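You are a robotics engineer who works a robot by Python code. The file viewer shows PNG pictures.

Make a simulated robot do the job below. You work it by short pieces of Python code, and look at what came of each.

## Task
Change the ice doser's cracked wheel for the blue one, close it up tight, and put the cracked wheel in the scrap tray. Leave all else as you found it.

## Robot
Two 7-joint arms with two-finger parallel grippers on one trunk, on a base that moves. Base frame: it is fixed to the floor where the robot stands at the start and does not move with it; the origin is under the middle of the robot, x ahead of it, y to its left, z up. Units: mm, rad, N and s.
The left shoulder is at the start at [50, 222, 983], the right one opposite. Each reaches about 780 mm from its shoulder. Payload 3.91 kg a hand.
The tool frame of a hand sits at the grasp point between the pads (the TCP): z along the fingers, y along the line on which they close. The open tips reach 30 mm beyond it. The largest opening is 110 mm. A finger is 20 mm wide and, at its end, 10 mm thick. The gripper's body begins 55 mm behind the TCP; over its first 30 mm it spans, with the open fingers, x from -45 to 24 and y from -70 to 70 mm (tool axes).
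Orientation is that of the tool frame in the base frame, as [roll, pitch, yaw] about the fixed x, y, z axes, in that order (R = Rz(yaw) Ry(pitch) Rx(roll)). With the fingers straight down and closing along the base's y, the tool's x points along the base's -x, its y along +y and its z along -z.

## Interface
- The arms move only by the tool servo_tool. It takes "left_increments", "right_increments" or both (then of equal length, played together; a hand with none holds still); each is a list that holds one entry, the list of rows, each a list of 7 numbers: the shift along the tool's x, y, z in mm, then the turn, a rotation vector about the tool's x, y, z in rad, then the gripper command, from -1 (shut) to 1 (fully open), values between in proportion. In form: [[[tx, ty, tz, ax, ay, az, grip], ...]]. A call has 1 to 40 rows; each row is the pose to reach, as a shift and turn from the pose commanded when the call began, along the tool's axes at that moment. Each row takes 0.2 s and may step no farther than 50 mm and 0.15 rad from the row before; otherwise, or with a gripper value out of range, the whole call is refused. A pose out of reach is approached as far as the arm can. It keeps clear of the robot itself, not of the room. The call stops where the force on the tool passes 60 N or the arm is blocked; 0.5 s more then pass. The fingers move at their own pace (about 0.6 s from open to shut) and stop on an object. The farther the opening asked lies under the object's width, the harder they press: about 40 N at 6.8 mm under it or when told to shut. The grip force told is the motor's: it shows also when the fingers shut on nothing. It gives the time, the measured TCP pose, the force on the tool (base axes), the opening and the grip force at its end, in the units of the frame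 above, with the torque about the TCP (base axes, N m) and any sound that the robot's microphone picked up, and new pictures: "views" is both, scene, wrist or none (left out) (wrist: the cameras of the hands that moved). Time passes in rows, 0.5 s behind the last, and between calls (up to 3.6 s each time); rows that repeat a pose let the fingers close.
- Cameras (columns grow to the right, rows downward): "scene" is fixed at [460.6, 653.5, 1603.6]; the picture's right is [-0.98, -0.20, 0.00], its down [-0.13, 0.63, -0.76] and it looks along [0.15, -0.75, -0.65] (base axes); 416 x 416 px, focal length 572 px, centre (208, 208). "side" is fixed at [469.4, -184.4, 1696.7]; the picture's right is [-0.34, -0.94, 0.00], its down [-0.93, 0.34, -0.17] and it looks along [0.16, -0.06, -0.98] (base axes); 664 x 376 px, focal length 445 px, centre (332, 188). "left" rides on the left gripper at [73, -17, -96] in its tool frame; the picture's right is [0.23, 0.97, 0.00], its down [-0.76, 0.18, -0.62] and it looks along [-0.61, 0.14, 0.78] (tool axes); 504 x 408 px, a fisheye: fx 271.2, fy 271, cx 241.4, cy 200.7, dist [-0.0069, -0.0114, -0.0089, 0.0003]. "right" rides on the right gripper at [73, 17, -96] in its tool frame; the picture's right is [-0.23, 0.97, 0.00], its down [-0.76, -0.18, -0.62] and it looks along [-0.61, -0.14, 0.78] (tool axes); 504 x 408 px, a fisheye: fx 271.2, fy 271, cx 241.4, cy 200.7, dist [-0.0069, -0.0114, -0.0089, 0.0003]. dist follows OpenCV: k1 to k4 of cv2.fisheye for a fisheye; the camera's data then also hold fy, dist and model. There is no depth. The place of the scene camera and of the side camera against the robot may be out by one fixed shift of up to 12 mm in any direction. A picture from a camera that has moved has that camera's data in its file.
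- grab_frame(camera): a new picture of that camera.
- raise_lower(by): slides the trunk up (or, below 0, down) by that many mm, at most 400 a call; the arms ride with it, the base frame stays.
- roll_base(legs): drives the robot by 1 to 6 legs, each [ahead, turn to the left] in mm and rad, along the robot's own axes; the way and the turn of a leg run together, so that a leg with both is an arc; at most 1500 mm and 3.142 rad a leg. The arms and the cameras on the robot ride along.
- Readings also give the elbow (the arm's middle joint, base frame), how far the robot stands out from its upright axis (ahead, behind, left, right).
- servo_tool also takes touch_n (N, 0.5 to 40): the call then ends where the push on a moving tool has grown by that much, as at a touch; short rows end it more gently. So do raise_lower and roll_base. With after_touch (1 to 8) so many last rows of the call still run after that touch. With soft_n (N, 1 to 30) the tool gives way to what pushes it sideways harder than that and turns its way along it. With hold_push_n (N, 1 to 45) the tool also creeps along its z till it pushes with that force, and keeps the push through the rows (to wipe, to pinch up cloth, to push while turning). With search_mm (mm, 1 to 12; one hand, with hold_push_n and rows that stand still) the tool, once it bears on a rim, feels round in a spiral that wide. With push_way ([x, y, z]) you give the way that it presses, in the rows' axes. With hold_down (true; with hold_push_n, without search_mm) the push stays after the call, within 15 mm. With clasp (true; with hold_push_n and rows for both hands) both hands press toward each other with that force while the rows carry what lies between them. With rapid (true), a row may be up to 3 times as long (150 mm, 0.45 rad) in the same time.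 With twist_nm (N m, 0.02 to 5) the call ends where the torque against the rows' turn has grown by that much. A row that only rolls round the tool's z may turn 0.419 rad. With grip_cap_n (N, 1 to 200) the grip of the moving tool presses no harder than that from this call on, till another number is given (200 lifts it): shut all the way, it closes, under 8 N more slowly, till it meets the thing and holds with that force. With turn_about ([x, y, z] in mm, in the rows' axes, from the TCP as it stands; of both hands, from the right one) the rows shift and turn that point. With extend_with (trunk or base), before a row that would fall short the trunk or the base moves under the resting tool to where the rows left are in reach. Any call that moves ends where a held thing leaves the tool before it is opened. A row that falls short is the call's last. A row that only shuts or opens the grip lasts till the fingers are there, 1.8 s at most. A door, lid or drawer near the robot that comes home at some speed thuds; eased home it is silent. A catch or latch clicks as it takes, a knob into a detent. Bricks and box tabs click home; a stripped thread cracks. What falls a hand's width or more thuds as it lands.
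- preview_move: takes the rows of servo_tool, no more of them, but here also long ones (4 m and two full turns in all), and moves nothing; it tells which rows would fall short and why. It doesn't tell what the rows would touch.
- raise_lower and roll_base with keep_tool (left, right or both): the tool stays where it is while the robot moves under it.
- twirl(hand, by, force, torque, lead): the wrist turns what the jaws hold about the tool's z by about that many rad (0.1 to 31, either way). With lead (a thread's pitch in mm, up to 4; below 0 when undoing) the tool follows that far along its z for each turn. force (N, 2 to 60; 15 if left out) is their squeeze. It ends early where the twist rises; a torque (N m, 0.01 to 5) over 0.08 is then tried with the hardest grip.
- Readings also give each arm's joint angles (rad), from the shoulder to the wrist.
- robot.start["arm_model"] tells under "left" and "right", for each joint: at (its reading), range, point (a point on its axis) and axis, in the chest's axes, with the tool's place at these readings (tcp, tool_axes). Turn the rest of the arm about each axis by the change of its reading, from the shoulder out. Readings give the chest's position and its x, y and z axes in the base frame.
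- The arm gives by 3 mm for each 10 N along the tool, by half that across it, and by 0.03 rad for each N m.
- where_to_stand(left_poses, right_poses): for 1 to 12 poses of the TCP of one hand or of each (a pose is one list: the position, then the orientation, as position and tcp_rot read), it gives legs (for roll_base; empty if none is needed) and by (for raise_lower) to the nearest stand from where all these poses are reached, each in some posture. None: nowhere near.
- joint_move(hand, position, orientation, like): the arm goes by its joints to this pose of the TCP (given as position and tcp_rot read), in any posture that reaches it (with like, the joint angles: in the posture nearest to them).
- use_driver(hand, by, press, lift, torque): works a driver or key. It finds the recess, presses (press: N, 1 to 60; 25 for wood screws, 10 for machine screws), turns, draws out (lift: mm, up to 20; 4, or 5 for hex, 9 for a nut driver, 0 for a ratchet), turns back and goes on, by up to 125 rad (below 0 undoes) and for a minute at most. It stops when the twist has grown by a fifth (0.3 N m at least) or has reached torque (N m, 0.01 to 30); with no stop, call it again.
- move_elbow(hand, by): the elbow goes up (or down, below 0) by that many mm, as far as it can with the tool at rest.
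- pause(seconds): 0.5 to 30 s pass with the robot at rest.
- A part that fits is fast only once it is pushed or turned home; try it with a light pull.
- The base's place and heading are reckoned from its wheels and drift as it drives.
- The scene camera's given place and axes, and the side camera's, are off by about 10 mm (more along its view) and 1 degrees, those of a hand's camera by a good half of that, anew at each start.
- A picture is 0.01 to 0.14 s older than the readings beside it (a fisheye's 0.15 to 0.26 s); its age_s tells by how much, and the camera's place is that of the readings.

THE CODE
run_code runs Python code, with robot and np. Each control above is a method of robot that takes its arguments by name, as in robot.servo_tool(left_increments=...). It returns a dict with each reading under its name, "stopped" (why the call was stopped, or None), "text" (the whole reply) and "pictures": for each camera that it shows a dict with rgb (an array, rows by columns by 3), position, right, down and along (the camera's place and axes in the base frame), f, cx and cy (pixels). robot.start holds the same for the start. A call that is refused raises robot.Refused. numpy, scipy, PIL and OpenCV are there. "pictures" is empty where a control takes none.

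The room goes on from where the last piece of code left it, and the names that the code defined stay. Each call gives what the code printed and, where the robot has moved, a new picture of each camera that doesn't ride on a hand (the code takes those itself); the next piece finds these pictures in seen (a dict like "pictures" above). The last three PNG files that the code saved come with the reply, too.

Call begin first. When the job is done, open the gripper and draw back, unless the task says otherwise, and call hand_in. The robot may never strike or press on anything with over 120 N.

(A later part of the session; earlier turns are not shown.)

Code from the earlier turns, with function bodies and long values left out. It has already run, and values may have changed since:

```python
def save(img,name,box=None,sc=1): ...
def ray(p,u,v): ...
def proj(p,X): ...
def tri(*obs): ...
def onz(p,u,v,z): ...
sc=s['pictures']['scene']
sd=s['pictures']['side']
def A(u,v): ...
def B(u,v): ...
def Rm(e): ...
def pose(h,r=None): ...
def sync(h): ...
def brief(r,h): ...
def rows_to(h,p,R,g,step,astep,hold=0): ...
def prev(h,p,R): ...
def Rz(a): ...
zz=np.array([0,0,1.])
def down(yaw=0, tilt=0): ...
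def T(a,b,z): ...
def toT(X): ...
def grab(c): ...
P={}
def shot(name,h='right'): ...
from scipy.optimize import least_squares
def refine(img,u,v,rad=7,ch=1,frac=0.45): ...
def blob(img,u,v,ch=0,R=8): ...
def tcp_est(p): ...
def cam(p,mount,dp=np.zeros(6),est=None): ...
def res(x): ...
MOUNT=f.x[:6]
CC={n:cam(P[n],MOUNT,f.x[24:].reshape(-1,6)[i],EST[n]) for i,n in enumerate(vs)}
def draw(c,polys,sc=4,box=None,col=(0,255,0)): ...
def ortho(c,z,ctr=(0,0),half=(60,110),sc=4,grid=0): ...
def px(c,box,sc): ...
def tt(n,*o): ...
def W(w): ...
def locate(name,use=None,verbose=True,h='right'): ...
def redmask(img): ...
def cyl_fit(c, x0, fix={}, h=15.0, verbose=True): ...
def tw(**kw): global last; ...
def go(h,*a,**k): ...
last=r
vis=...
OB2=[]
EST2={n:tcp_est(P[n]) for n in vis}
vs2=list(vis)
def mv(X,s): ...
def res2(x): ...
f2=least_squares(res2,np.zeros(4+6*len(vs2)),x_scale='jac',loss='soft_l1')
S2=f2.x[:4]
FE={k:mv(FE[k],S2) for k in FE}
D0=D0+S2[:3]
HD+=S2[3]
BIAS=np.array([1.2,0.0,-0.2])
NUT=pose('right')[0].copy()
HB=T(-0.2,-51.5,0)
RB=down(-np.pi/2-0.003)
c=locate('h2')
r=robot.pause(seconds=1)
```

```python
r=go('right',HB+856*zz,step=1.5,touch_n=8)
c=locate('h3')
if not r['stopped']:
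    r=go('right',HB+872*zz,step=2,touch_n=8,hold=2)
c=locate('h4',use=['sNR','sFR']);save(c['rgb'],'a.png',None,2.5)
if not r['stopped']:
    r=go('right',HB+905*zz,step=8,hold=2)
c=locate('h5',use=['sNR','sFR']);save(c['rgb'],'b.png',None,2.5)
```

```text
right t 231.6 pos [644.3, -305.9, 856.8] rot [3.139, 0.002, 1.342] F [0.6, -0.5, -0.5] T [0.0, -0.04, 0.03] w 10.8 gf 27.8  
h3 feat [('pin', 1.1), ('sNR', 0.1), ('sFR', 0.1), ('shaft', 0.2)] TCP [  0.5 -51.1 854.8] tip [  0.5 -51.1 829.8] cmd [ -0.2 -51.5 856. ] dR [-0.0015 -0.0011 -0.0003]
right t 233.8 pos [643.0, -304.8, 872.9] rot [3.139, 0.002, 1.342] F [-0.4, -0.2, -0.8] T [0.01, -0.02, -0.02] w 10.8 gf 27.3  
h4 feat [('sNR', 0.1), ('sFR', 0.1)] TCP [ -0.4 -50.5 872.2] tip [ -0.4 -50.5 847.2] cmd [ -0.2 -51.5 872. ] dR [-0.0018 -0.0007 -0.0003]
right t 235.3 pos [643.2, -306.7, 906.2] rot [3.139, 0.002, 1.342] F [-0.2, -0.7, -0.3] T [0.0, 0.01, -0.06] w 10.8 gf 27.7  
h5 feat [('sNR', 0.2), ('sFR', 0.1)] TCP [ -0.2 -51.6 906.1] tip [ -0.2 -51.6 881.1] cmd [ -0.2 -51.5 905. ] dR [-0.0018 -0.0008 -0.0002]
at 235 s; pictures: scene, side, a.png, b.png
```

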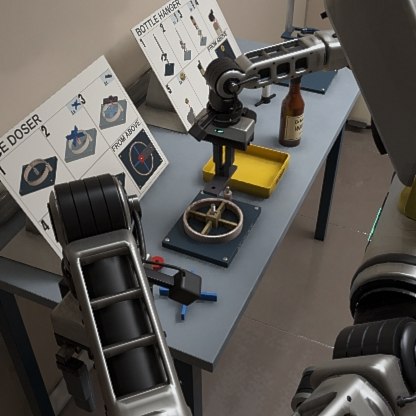

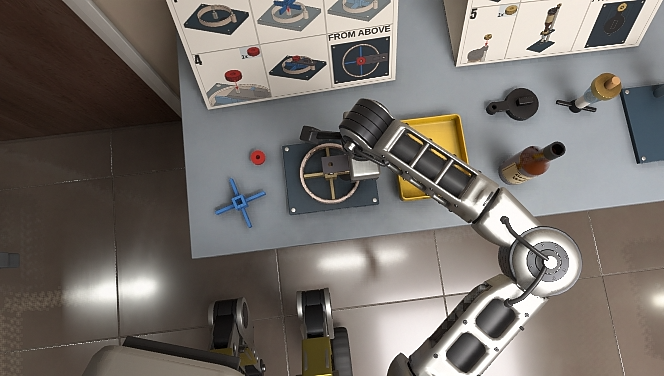

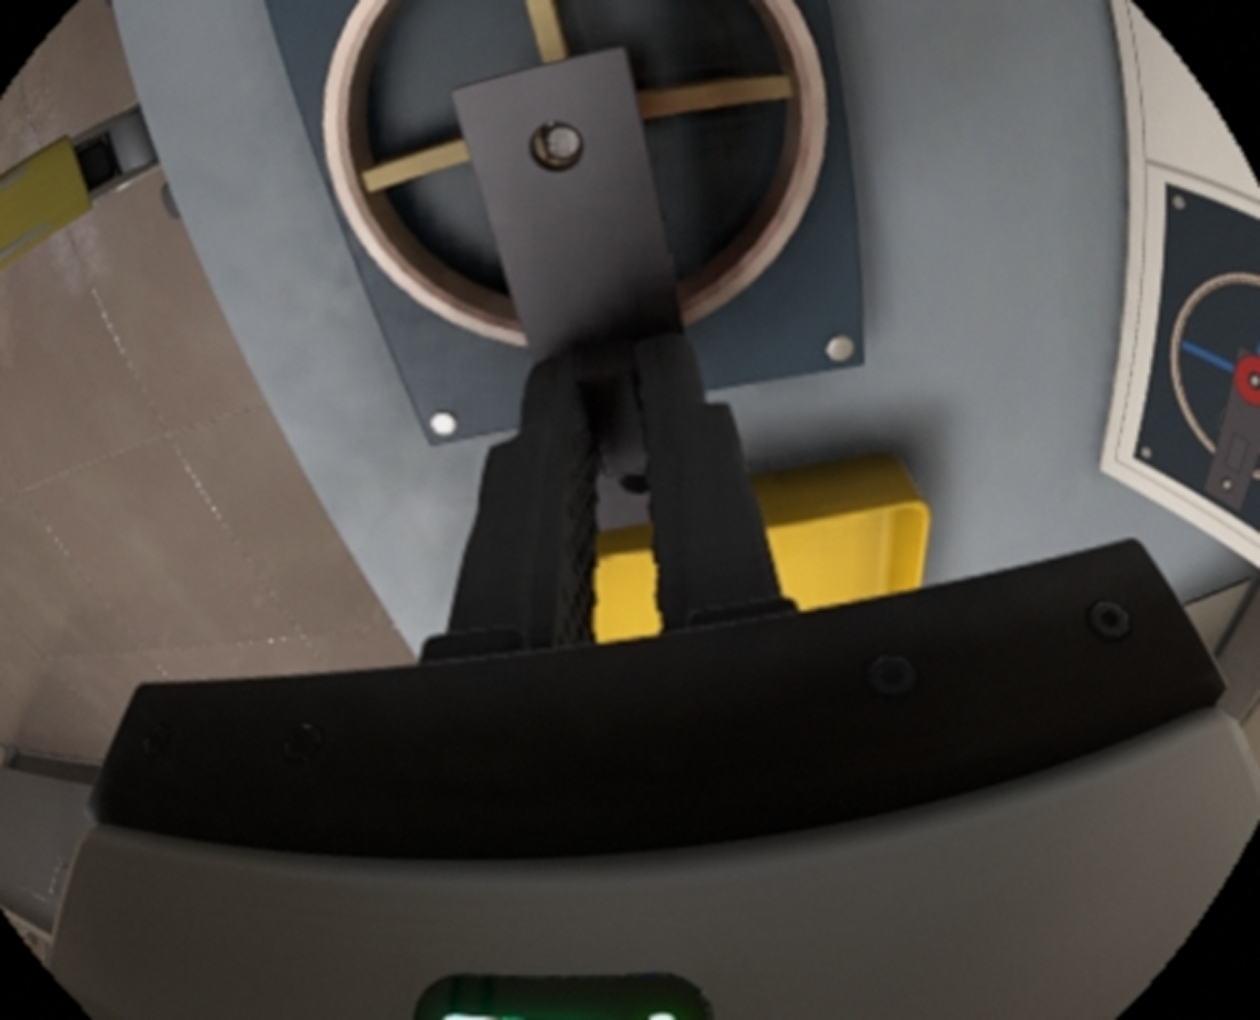

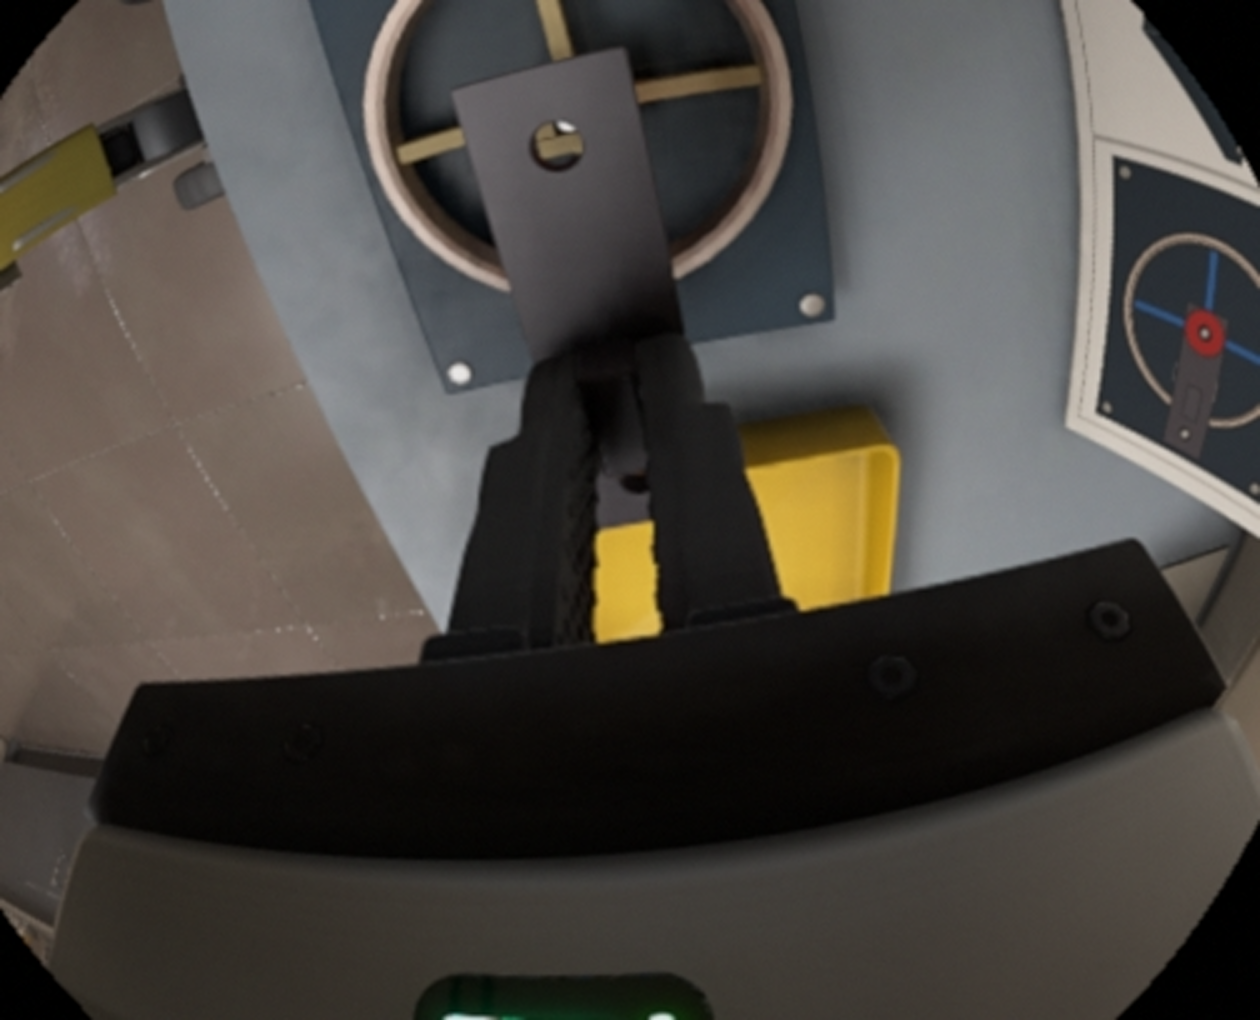

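```python
save(seen['scene']['rgb'],'a.png',(170,140,270,250),8)
print(prev('right',T(112,-45,790),RB))
go('right',T(112,-45,900),RB,q=True)
go('right',T(112,-45,825),step=15,hold=1)
r=go('right',T(112,-45,790),step=1.5,touch_n=3)
print(toT(pose('right')[0]),r['right_joint angles'])
c=locate('h6',use=['sFL','sFR']);save(c['rgb'],'b.png',None,2)
```

```text
every row is in reach
right t 238.0 pos [754.6, -324.0, 824.4] rot [3.139, 0.002, 1.343] F [0.0, 0.8, 0.0] T [0.01, 0.0, -0.02] w 10.8 gf 27.3  
right t 242.6 pos [754.4, -325.0, 800.9] rot [3.139, 0.001, 1.342] F [-0.3, -0.8, 1.2] T [0.09, -0.02, -0.03] w 10.8 gf 27.8 STOP stopped in row 20 (right hand): the force on the tool changed by as much as was asked; the commanded pose now lies on the row's line, as far along as the tool got
[112.3 -44.3 800.9] [1.581, 0.546, -1.871, 1.091, -1.426, 1.312, -1.058]
h6 feat [] TCP [112.5 -44.6 800.8] tip [112.6 -44.7 775.8] cmd [112.3 -44.3 800.9] dR [0.0003 0.0001 0.0006]
at 243 s; pictures: scene, side, a.png, b.png
```

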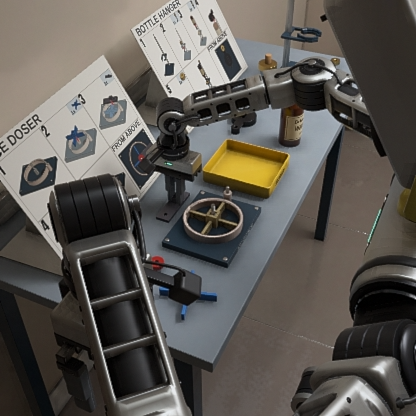

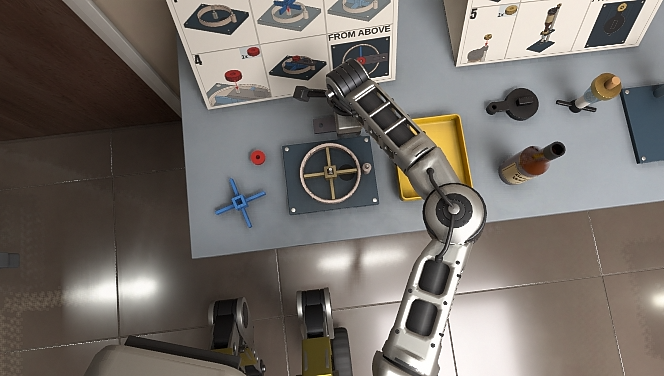

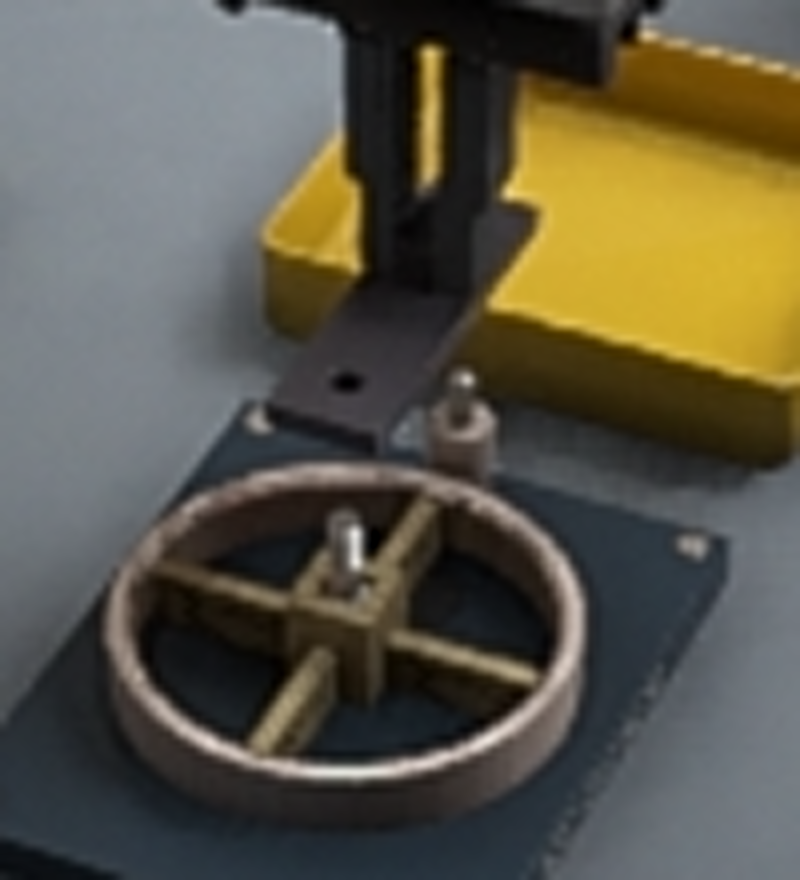

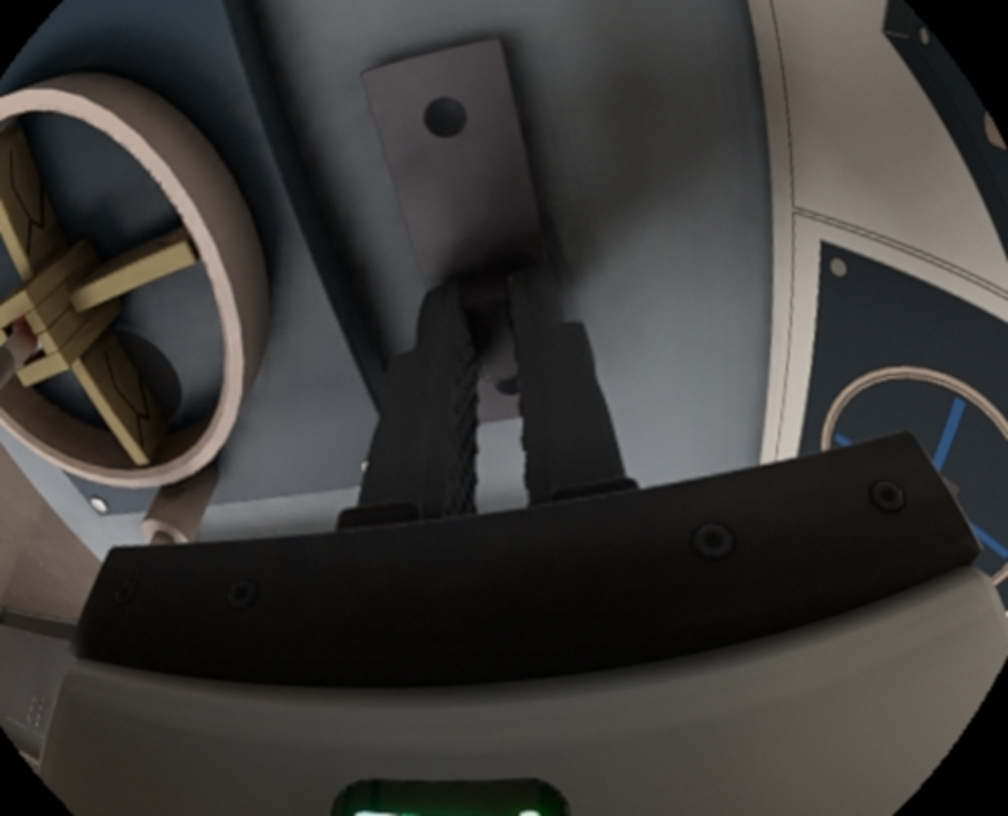

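```python
BR=pose('right')[0].copy()
go('right',g=W(28),hold=2);shot('h7')
go('right',BR+80*zz,step=12,q=True)
go('right',T(-0.3,0.3,880),RB,g=W(45),hold=3,q=True)
c=locate('w0');
go('right',T(-0.3,0.3,880),down(0),hold=3,q=True)
c2=locate('w1');
save(np.hstack([draw(c,[],6,(190,70,300,180)),draw(c2,[],6,(190,70,300,180))]),'a.png')
save(np.hstack([ortho(c,805,(0,0),(30,30),10,5),ortho(c2,805,(0,0),(30,30),10,5)]),'b.png')
```

```text
right t 243.5 pos [754.3, -324.9, 800.9] rot [3.139, 0.001, 1.342] F [0.1, 0.0, -0.6] T [0.0, 0.04, -0.01] w 28.0 gf 0.1  
w0 feat [('sNL', 0.1), ('sFR', 0.3), ('shaft', 0.3)] TCP [  0.5   1.2 880.3] tip [  0.5   1.2 855.3] cmd [ -0.3   0.3 880. ] dR [-0.0019  0.0009  0.0005]
w1 feat [('pin', 0.1), ('sNL', 0.1), ('sNR', 0.5), ('sFL', 0.2), ('shaft', 1.3)] TCP [  0.6  -0.7 878.7] tip [  0.6  -0.8 853.7] cmd [ -0.3   0.3 880. ] dR [-0.003   0.0008  0.0022]
at 251 s; pictures: scene, side, a.png, b.png
```

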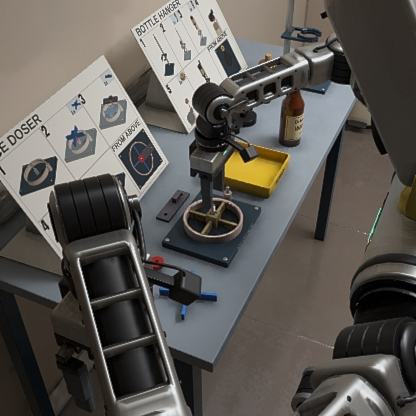

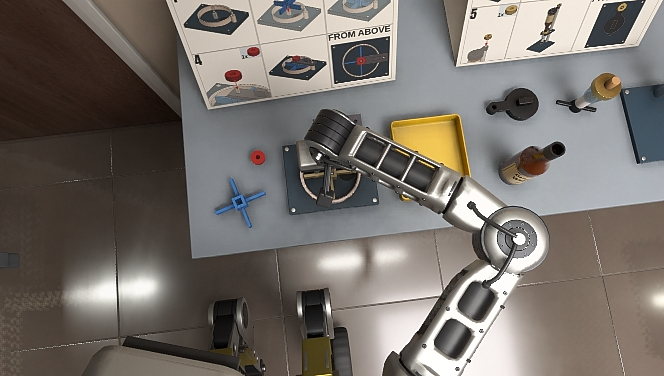

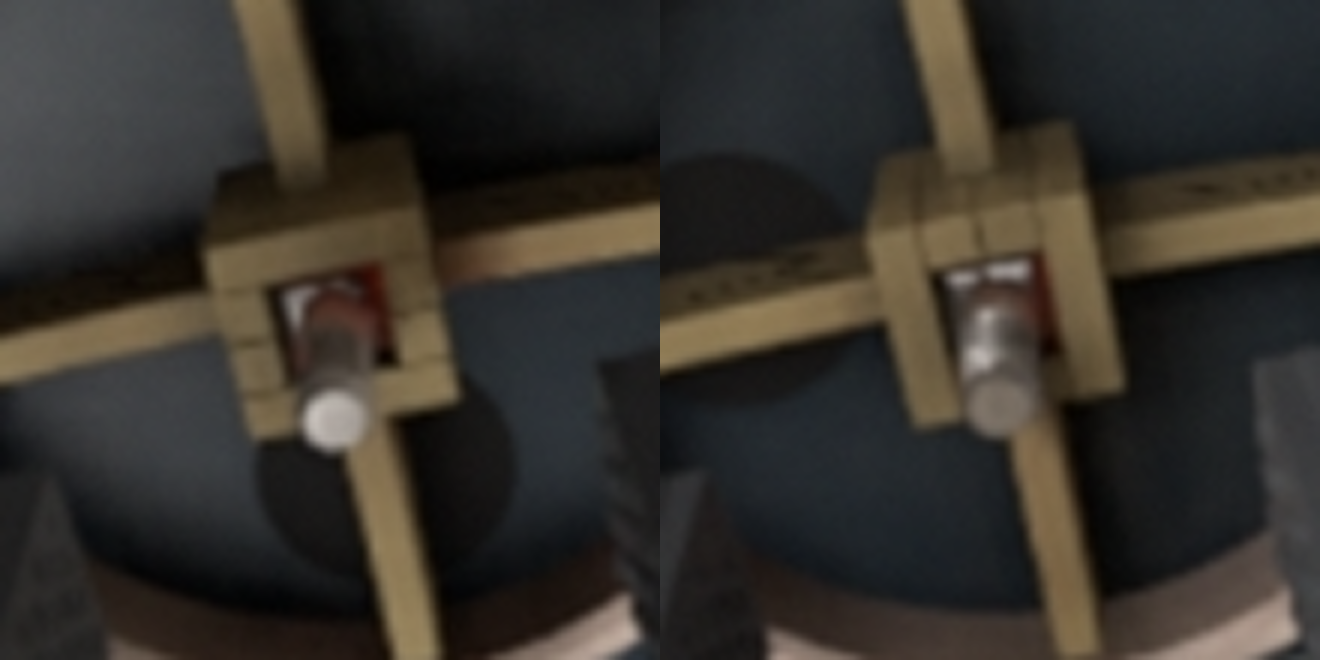

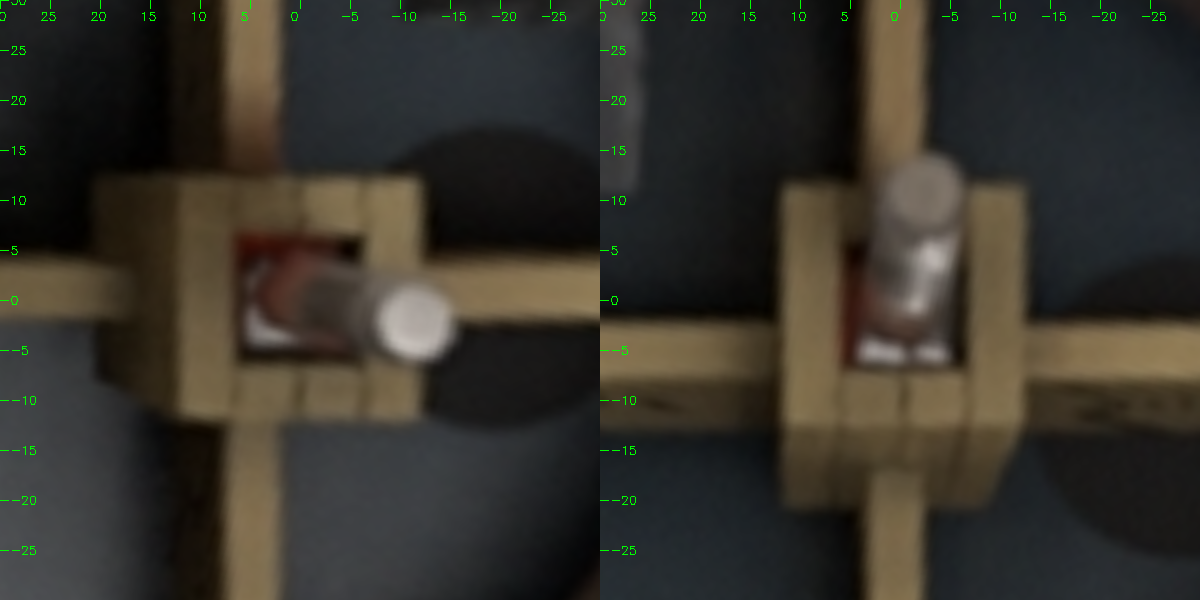

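```python
WB=T(-0.7,0.7,0);RW=down(-0.002)
go('right',WB+850*zz,RW,g=W(38),step=10,q=True)
go('right',WB+825.5*zz,step=4,touch_n=5)
c=locate('w2',use=['pin','sNL','sNR','sFL','sFR'])
go('right',g=-1,hold=5,grip_cap_n=30)
c=locate('w3',use=['pin','sNL','sNR','sFL','sFR']);save(c['rgb'],'a.png',None,2.5)
r=go('right',WB+840*zz,step=1.5,touch_n=8)
if not r['stopped']:
    r=go('right',WB+885*zz,step=3,touch_n=8,hold=2)
c=locate('w4',use=['pin','sNL','sNR','sFL','sFR']);save(c['rgb'],'b.png',None,2.5)
```

```text
right t 253.8 pos [654.1, -256.4, 825.4] rot [-3.137, 0.0, 2.918] F [0.1, 0.4, -0.1] T [0.02, -0.02, 0.01] w 37.8 gf 0.1  
w2 feat [('pin', 0.1), ('sNL', 0.5), ('sNR', 0.4), ('sFL', 0.8)] TCP [ -0.7   0.7 824.7] tip [ -0.7   0.6 799.7] cmd [ -0.7   0.7 825.5] dR [-0.003   0.0024  0.0031]
right t 255.6 pos [654.0, -256.5, 825.3] rot [-3.137, 0.0, 2.918] F [-0.6, -0.5, 0.8] T [0.04, -0.01, -0.03] w 23.0 gf 27.2  
w3 feat [('pin', 0.2), ('sNL', 0.3), ('sNR', 0.6), ('sFL', 0.8), ('sFR', 0.2)] TCP [ -0.3  -0.1 824.3] tip [ -0.4  -0.1 799.3] cmd [ -0.7   0.7 825.5] dR [-0.0028  0.0024  0.0028]
right t 258.0 pos [654.4, -256.6, 839.3] rot [-3.137, 0.0, 2.918] F [0.0, -0.5, -0.4] T [-0.03, -0.01, -0.01] w 23.0 gf 26.9  
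right t 261.8 pos [653.4, -256.1, 882.9] rot [-3.137, 0.0, 2.918] F [-0.4, 0.8, -0.3] T [-0.03, -0.02, 0.01] w 23.0 gf 27.2  
w4 feat [('pin', 0.2), ('sNL', 0.0), ('sNR', 0.1), ('sFL', 0.2), ('sFR', 0.1)] TCP [ -0.2   0.9 883.3] tip [ -0.2   0.8 858.3] cmd [ -0.7   0.7 885. ] dR [-0.003   0.0008  0.0044]
at 262 s; pictures: scene, side, a.png, b.png
```

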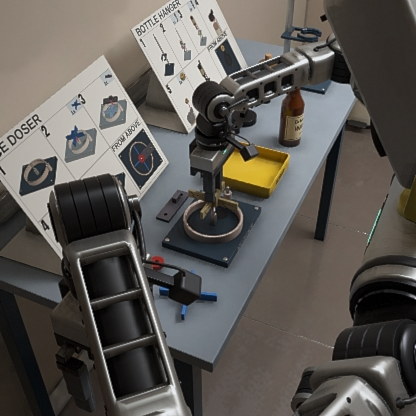

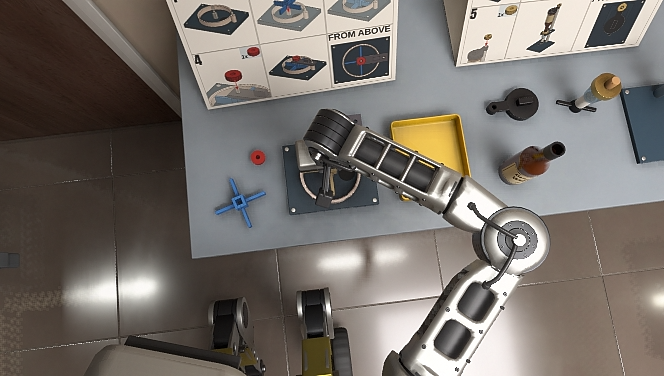

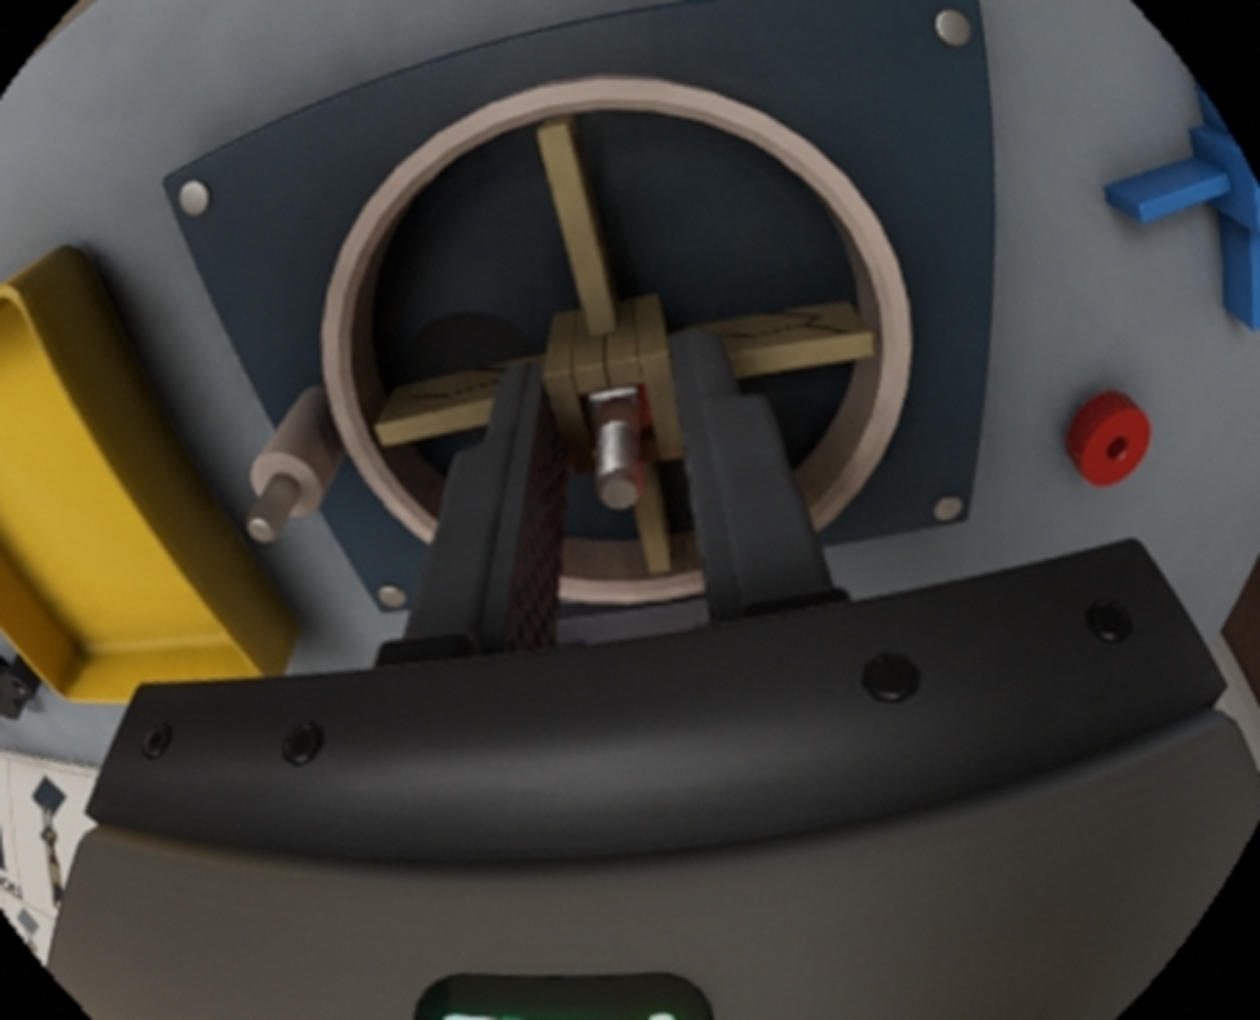

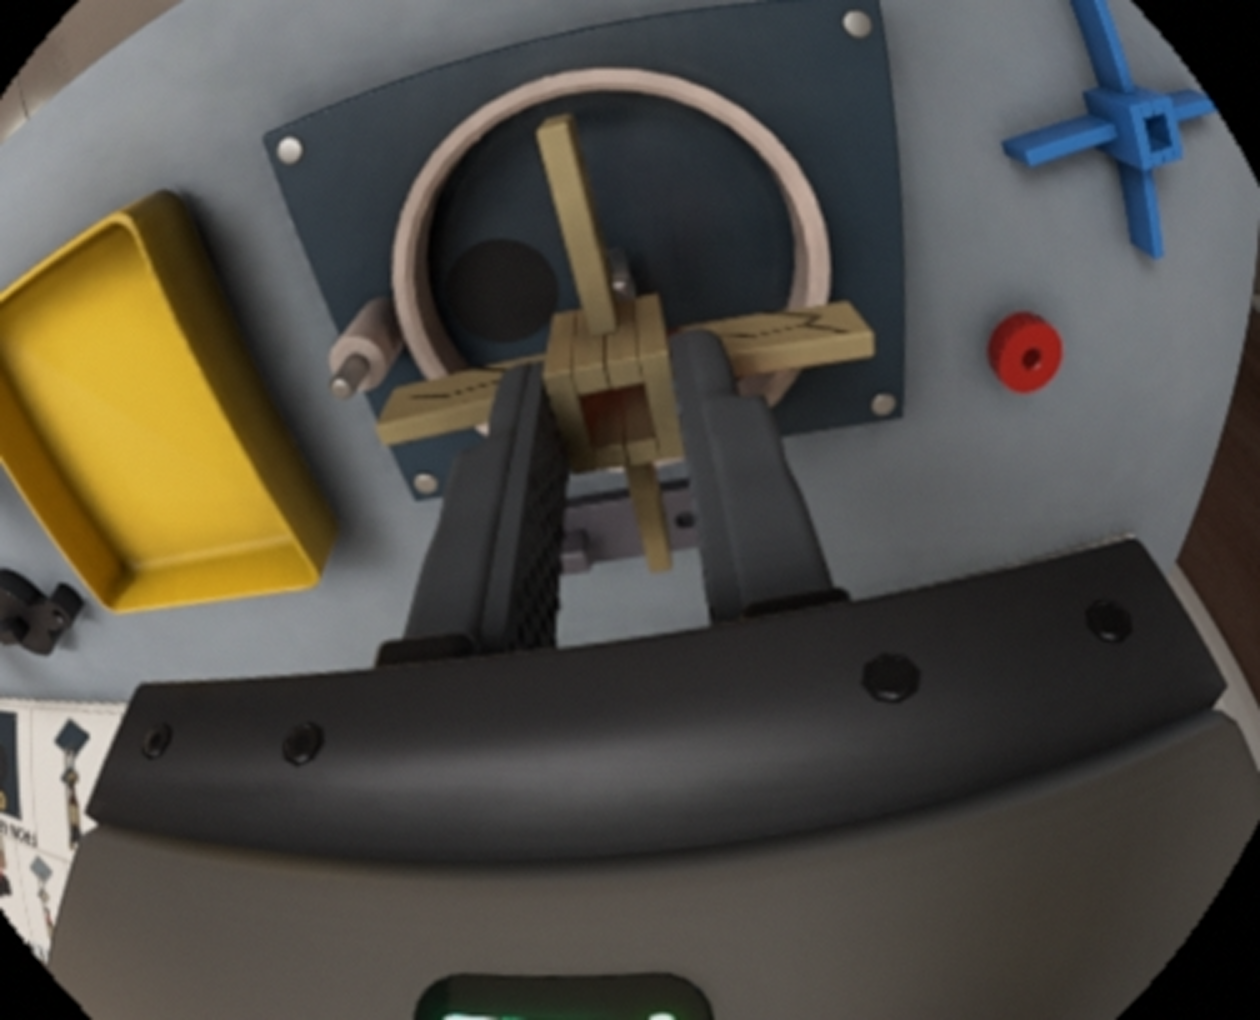

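```python
go('right',T(0,0,920),step=15,q=True)
go('right',T(0,-130,940),down(0),hold=2,q=True)
c=locate('t0',use=['sNR','sFR','sNL','sFL'])
save(ortho(c,795,(0,-230),(140,200),3,20),'a.png')
save(c['rgb'],'b.png',None,2)
print('bottle',toT(tri((sc,297,70),(sd,558,149))[0]+np.array([12,-11,-8])),'elbow',toT(last['right_elbow']))
```

```text
t0 feat [('sNR', 0.2), ('sNL', 0.2), ('sFL', 0.1)] TCP [   1.4 -130.6  938.3] tip [   1.4 -130.7  913.3] cmd [   0. -130.  940.] dR [-0.0037  0.0007  0.002 ]
bottle [ -46.1 -377.8  969.3] elbow [-250.5 -270.4 1111.4]
at 264 s; pictures: scene, side, a.png, b.png
```

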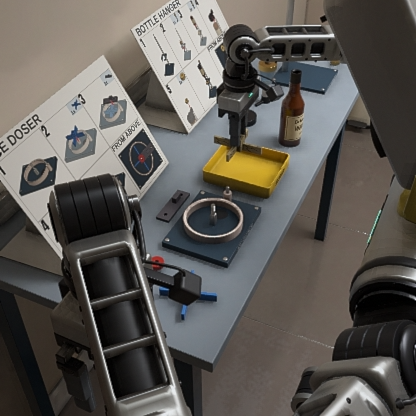

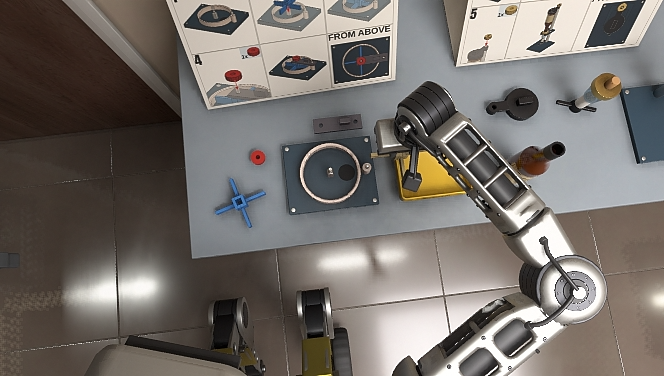

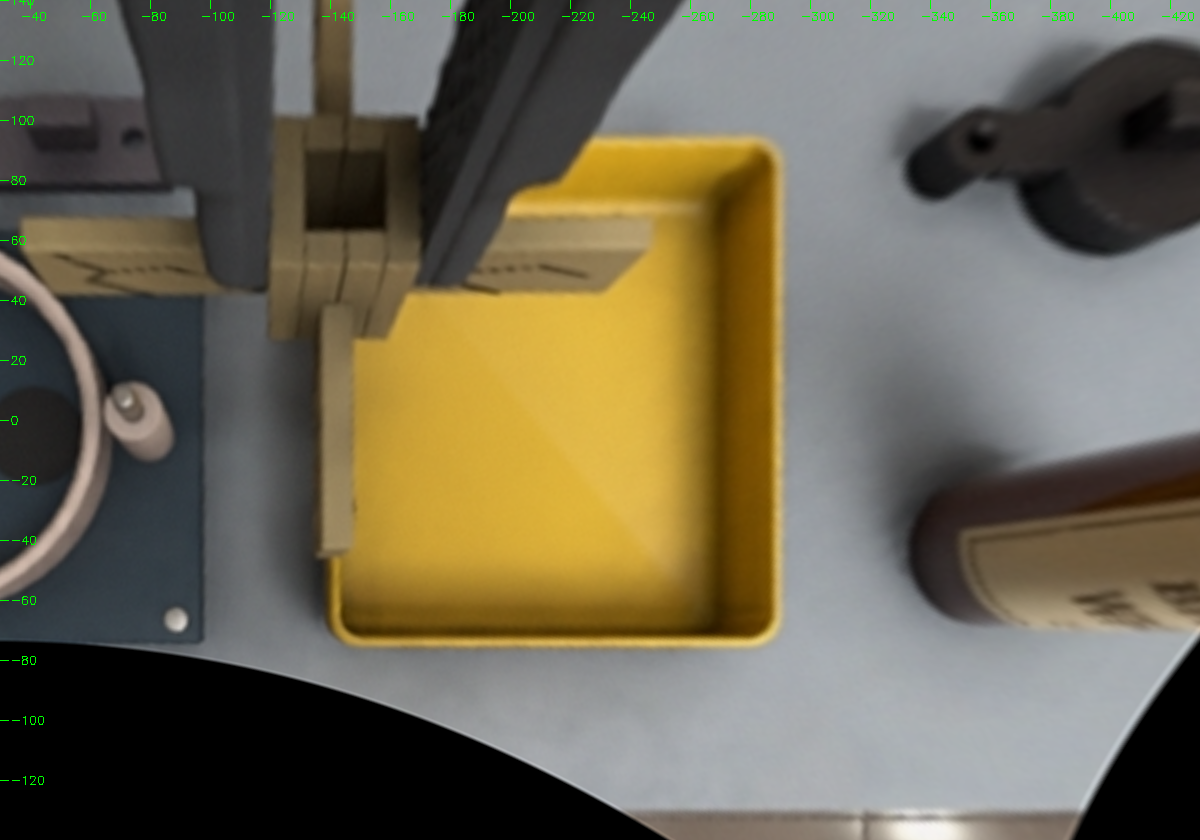

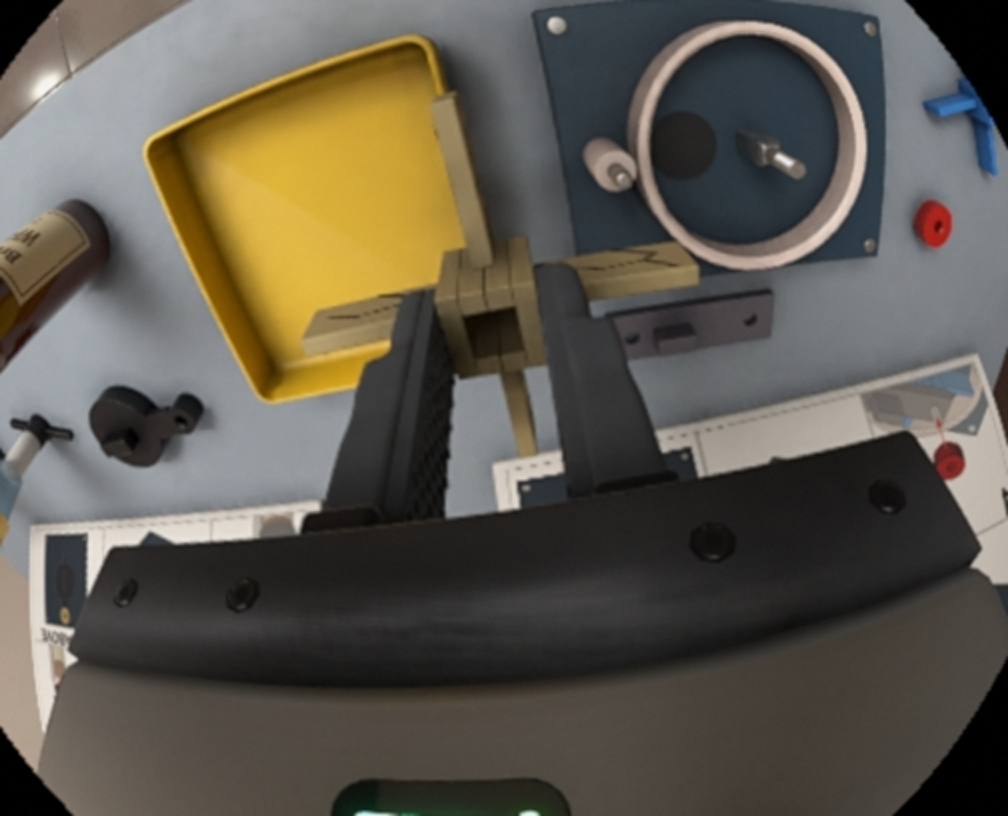

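```python
go('right',T(10,-210,930),hold=1)
print('elbow',toT(last['right_elbow']))
go('right',T(10,-210,870),step=15,touch_n=5)
print('elbow',toT(last['right_elbow']))
```

```text
right t 265.5 pos [619.3, -463.9, 929.0] rot [-3.137, 0.0, 2.918] F [-0.8, -0.2, 0.4] T [-0.02, 0.0, 0.02] w 23.0 gf 26.7  
elbow [-266.1 -279.7 1098. ]
right t 268.4 pos [618.1, -462.8, 869.7] rot [-3.137, 0.0, 2.918] F [-0.5, 0.4, -0.6] T [0.01, 0.02, -0.02] w 23.0 gf 27.4  
elbow [-266.  -285.7 1084.4]
at 268 s; pictures: scene, side
```

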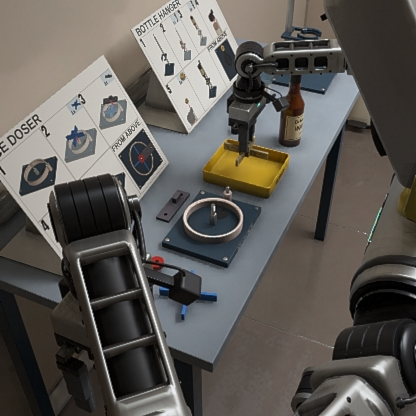

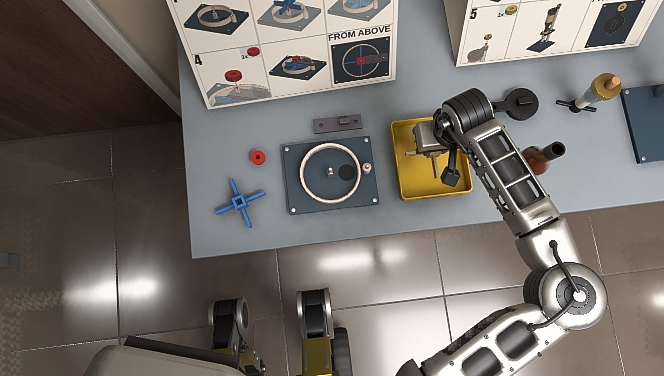

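```python
r=go('right',T(10,-210,828),step=5,touch_n=4)
if not r['stopped']: r=go('right',T(10,-210,802),step=1.5,touch_n=3)
print(toT(pose('right')[0]))
save(shot('t1')['rgb'],'a.png',None,2)
```

```text
right t 270.6 pos [618.7, -463.1, 826.3] rot [-3.137, 0.0, 2.918] F [0.4, 0.1, -0.7] T [0.01, -0.02, 0.01] w 23.0 gf 26.8  
right t 273.6 pos [618.4, -463.4, 812.2] rot [-3.137, 0.0, 2.918] F [0.4, 1.1, 0.3] T [0.0, -0.01, 0.02] w 23.0 gf 26.8 STOP stopped in row 12 (right hand): the force on the tool changed by as much as was asked; the commanded pose now lies on the row's line, as far along as the tool got
[  10.6 -209.6  812.2]
at 274 s; pictures: scene, side, a.png
```

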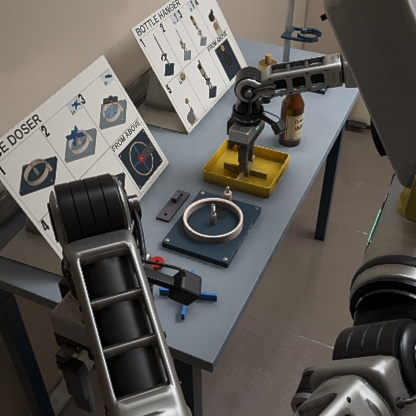

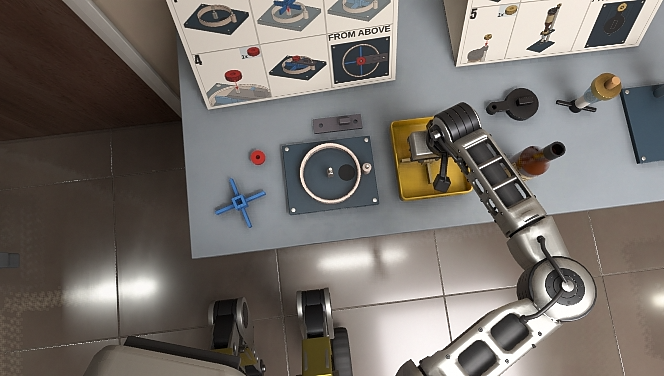

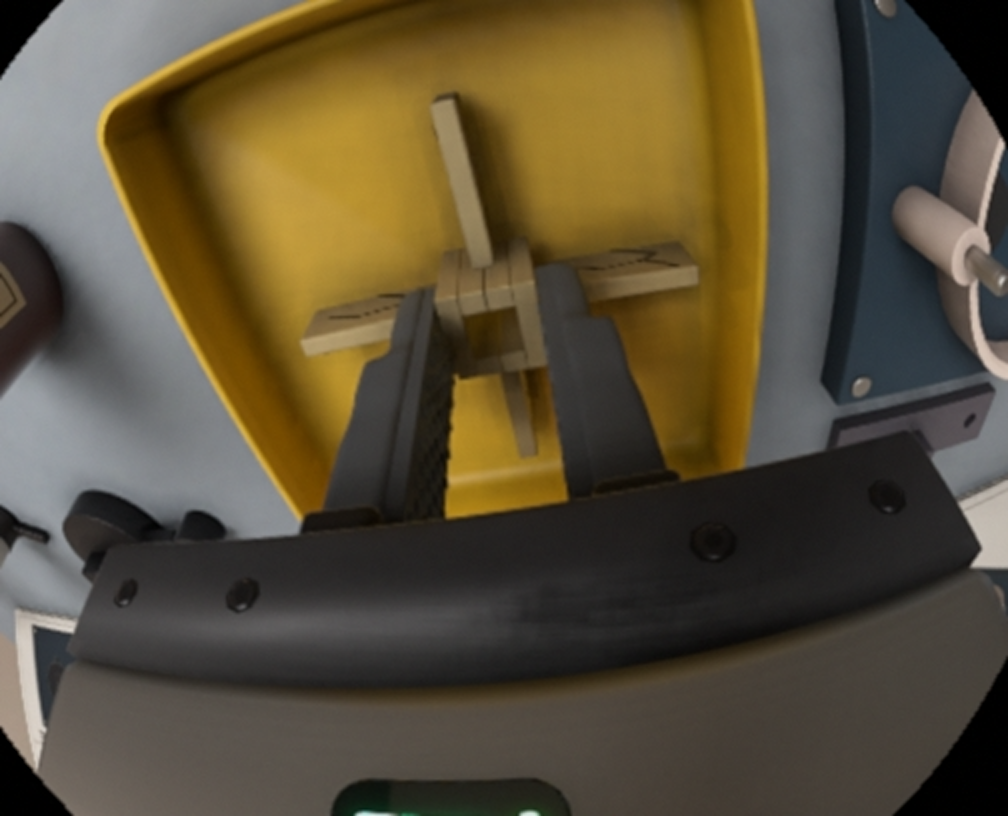

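```python
go('right',g=W(38),hold=2,q=True)
go('right',T(10,-210,920),step=15,q=True)
go('right',T(0,0,920),q=True)
go('right',T(10,0,875),step=15,hold=3,q=True)
c=locate('s0',use=['pin','sNL','sNR','sFL','sFR'])
go('right',T(0,-35,875),RB,hold=3,q=True)
c1=locate('s1')
u,v=proj(c,T(0,0,800))[0].astype(int);u1,v1=proj(c1,T(0,0,800))[0].astype(int)
save(np.hstack([draw(c,[],10,(u-30,v-35,u+30,v+35)),draw(c1,[],10,(u1-30,v1-35,u1+30,v1+35))]),'a.png')
go('right',T(0,0,920),down(0),q=True)
go('right',T(-30,190,880),down(0.25),g=W(45),hold=3)
c2=locate('b0',use=['sNL','sFL']);save(c2['rgb'],'b.png',None,2)
save(ortho(c2,791,(-38,195),(70,70),7,10),'c.png')
```

```text
s0 feat [('pin', 0.2), ('sNR', 0.0), ('sFL', 0.2), ('sFR', 2.3)] TCP [ 10.7  -0.8 875.8] tip [ 10.8  -0.9 850.8] cmd [ 10.   0. 875.] dR [-0.0007 -0.001   0.0012]
s1 feat [('pin', 0.4), ('sFR', 0.2), ('shaft', 0.2)] TCP [ -0.7 -36.5 875.6] tip [ -0.8 -36.4 850.6] cmd [ -0. -35. 875.] dR [0.0013 0.0012 0.0016]
right t 289.6 pos [670.6, -65.6, 882.3] rot [3.14, -0.001, -3.12] F [0.5, 0.0, -0.3] T [0.01, 0.02, -0.01] w 45.0 gf 0.0  
b0 feat [('sNL', 0.1), ('sFL', 0.1)] TCP [-28.9 191.1 881.2] tip [-28.9 191.1 856.2] cmd [-30. 190. 880.] dR [ 0.0011  0.0003 -0.0024]
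at 290 s; pictures: scene, side, a.png, b.png, c.png
```

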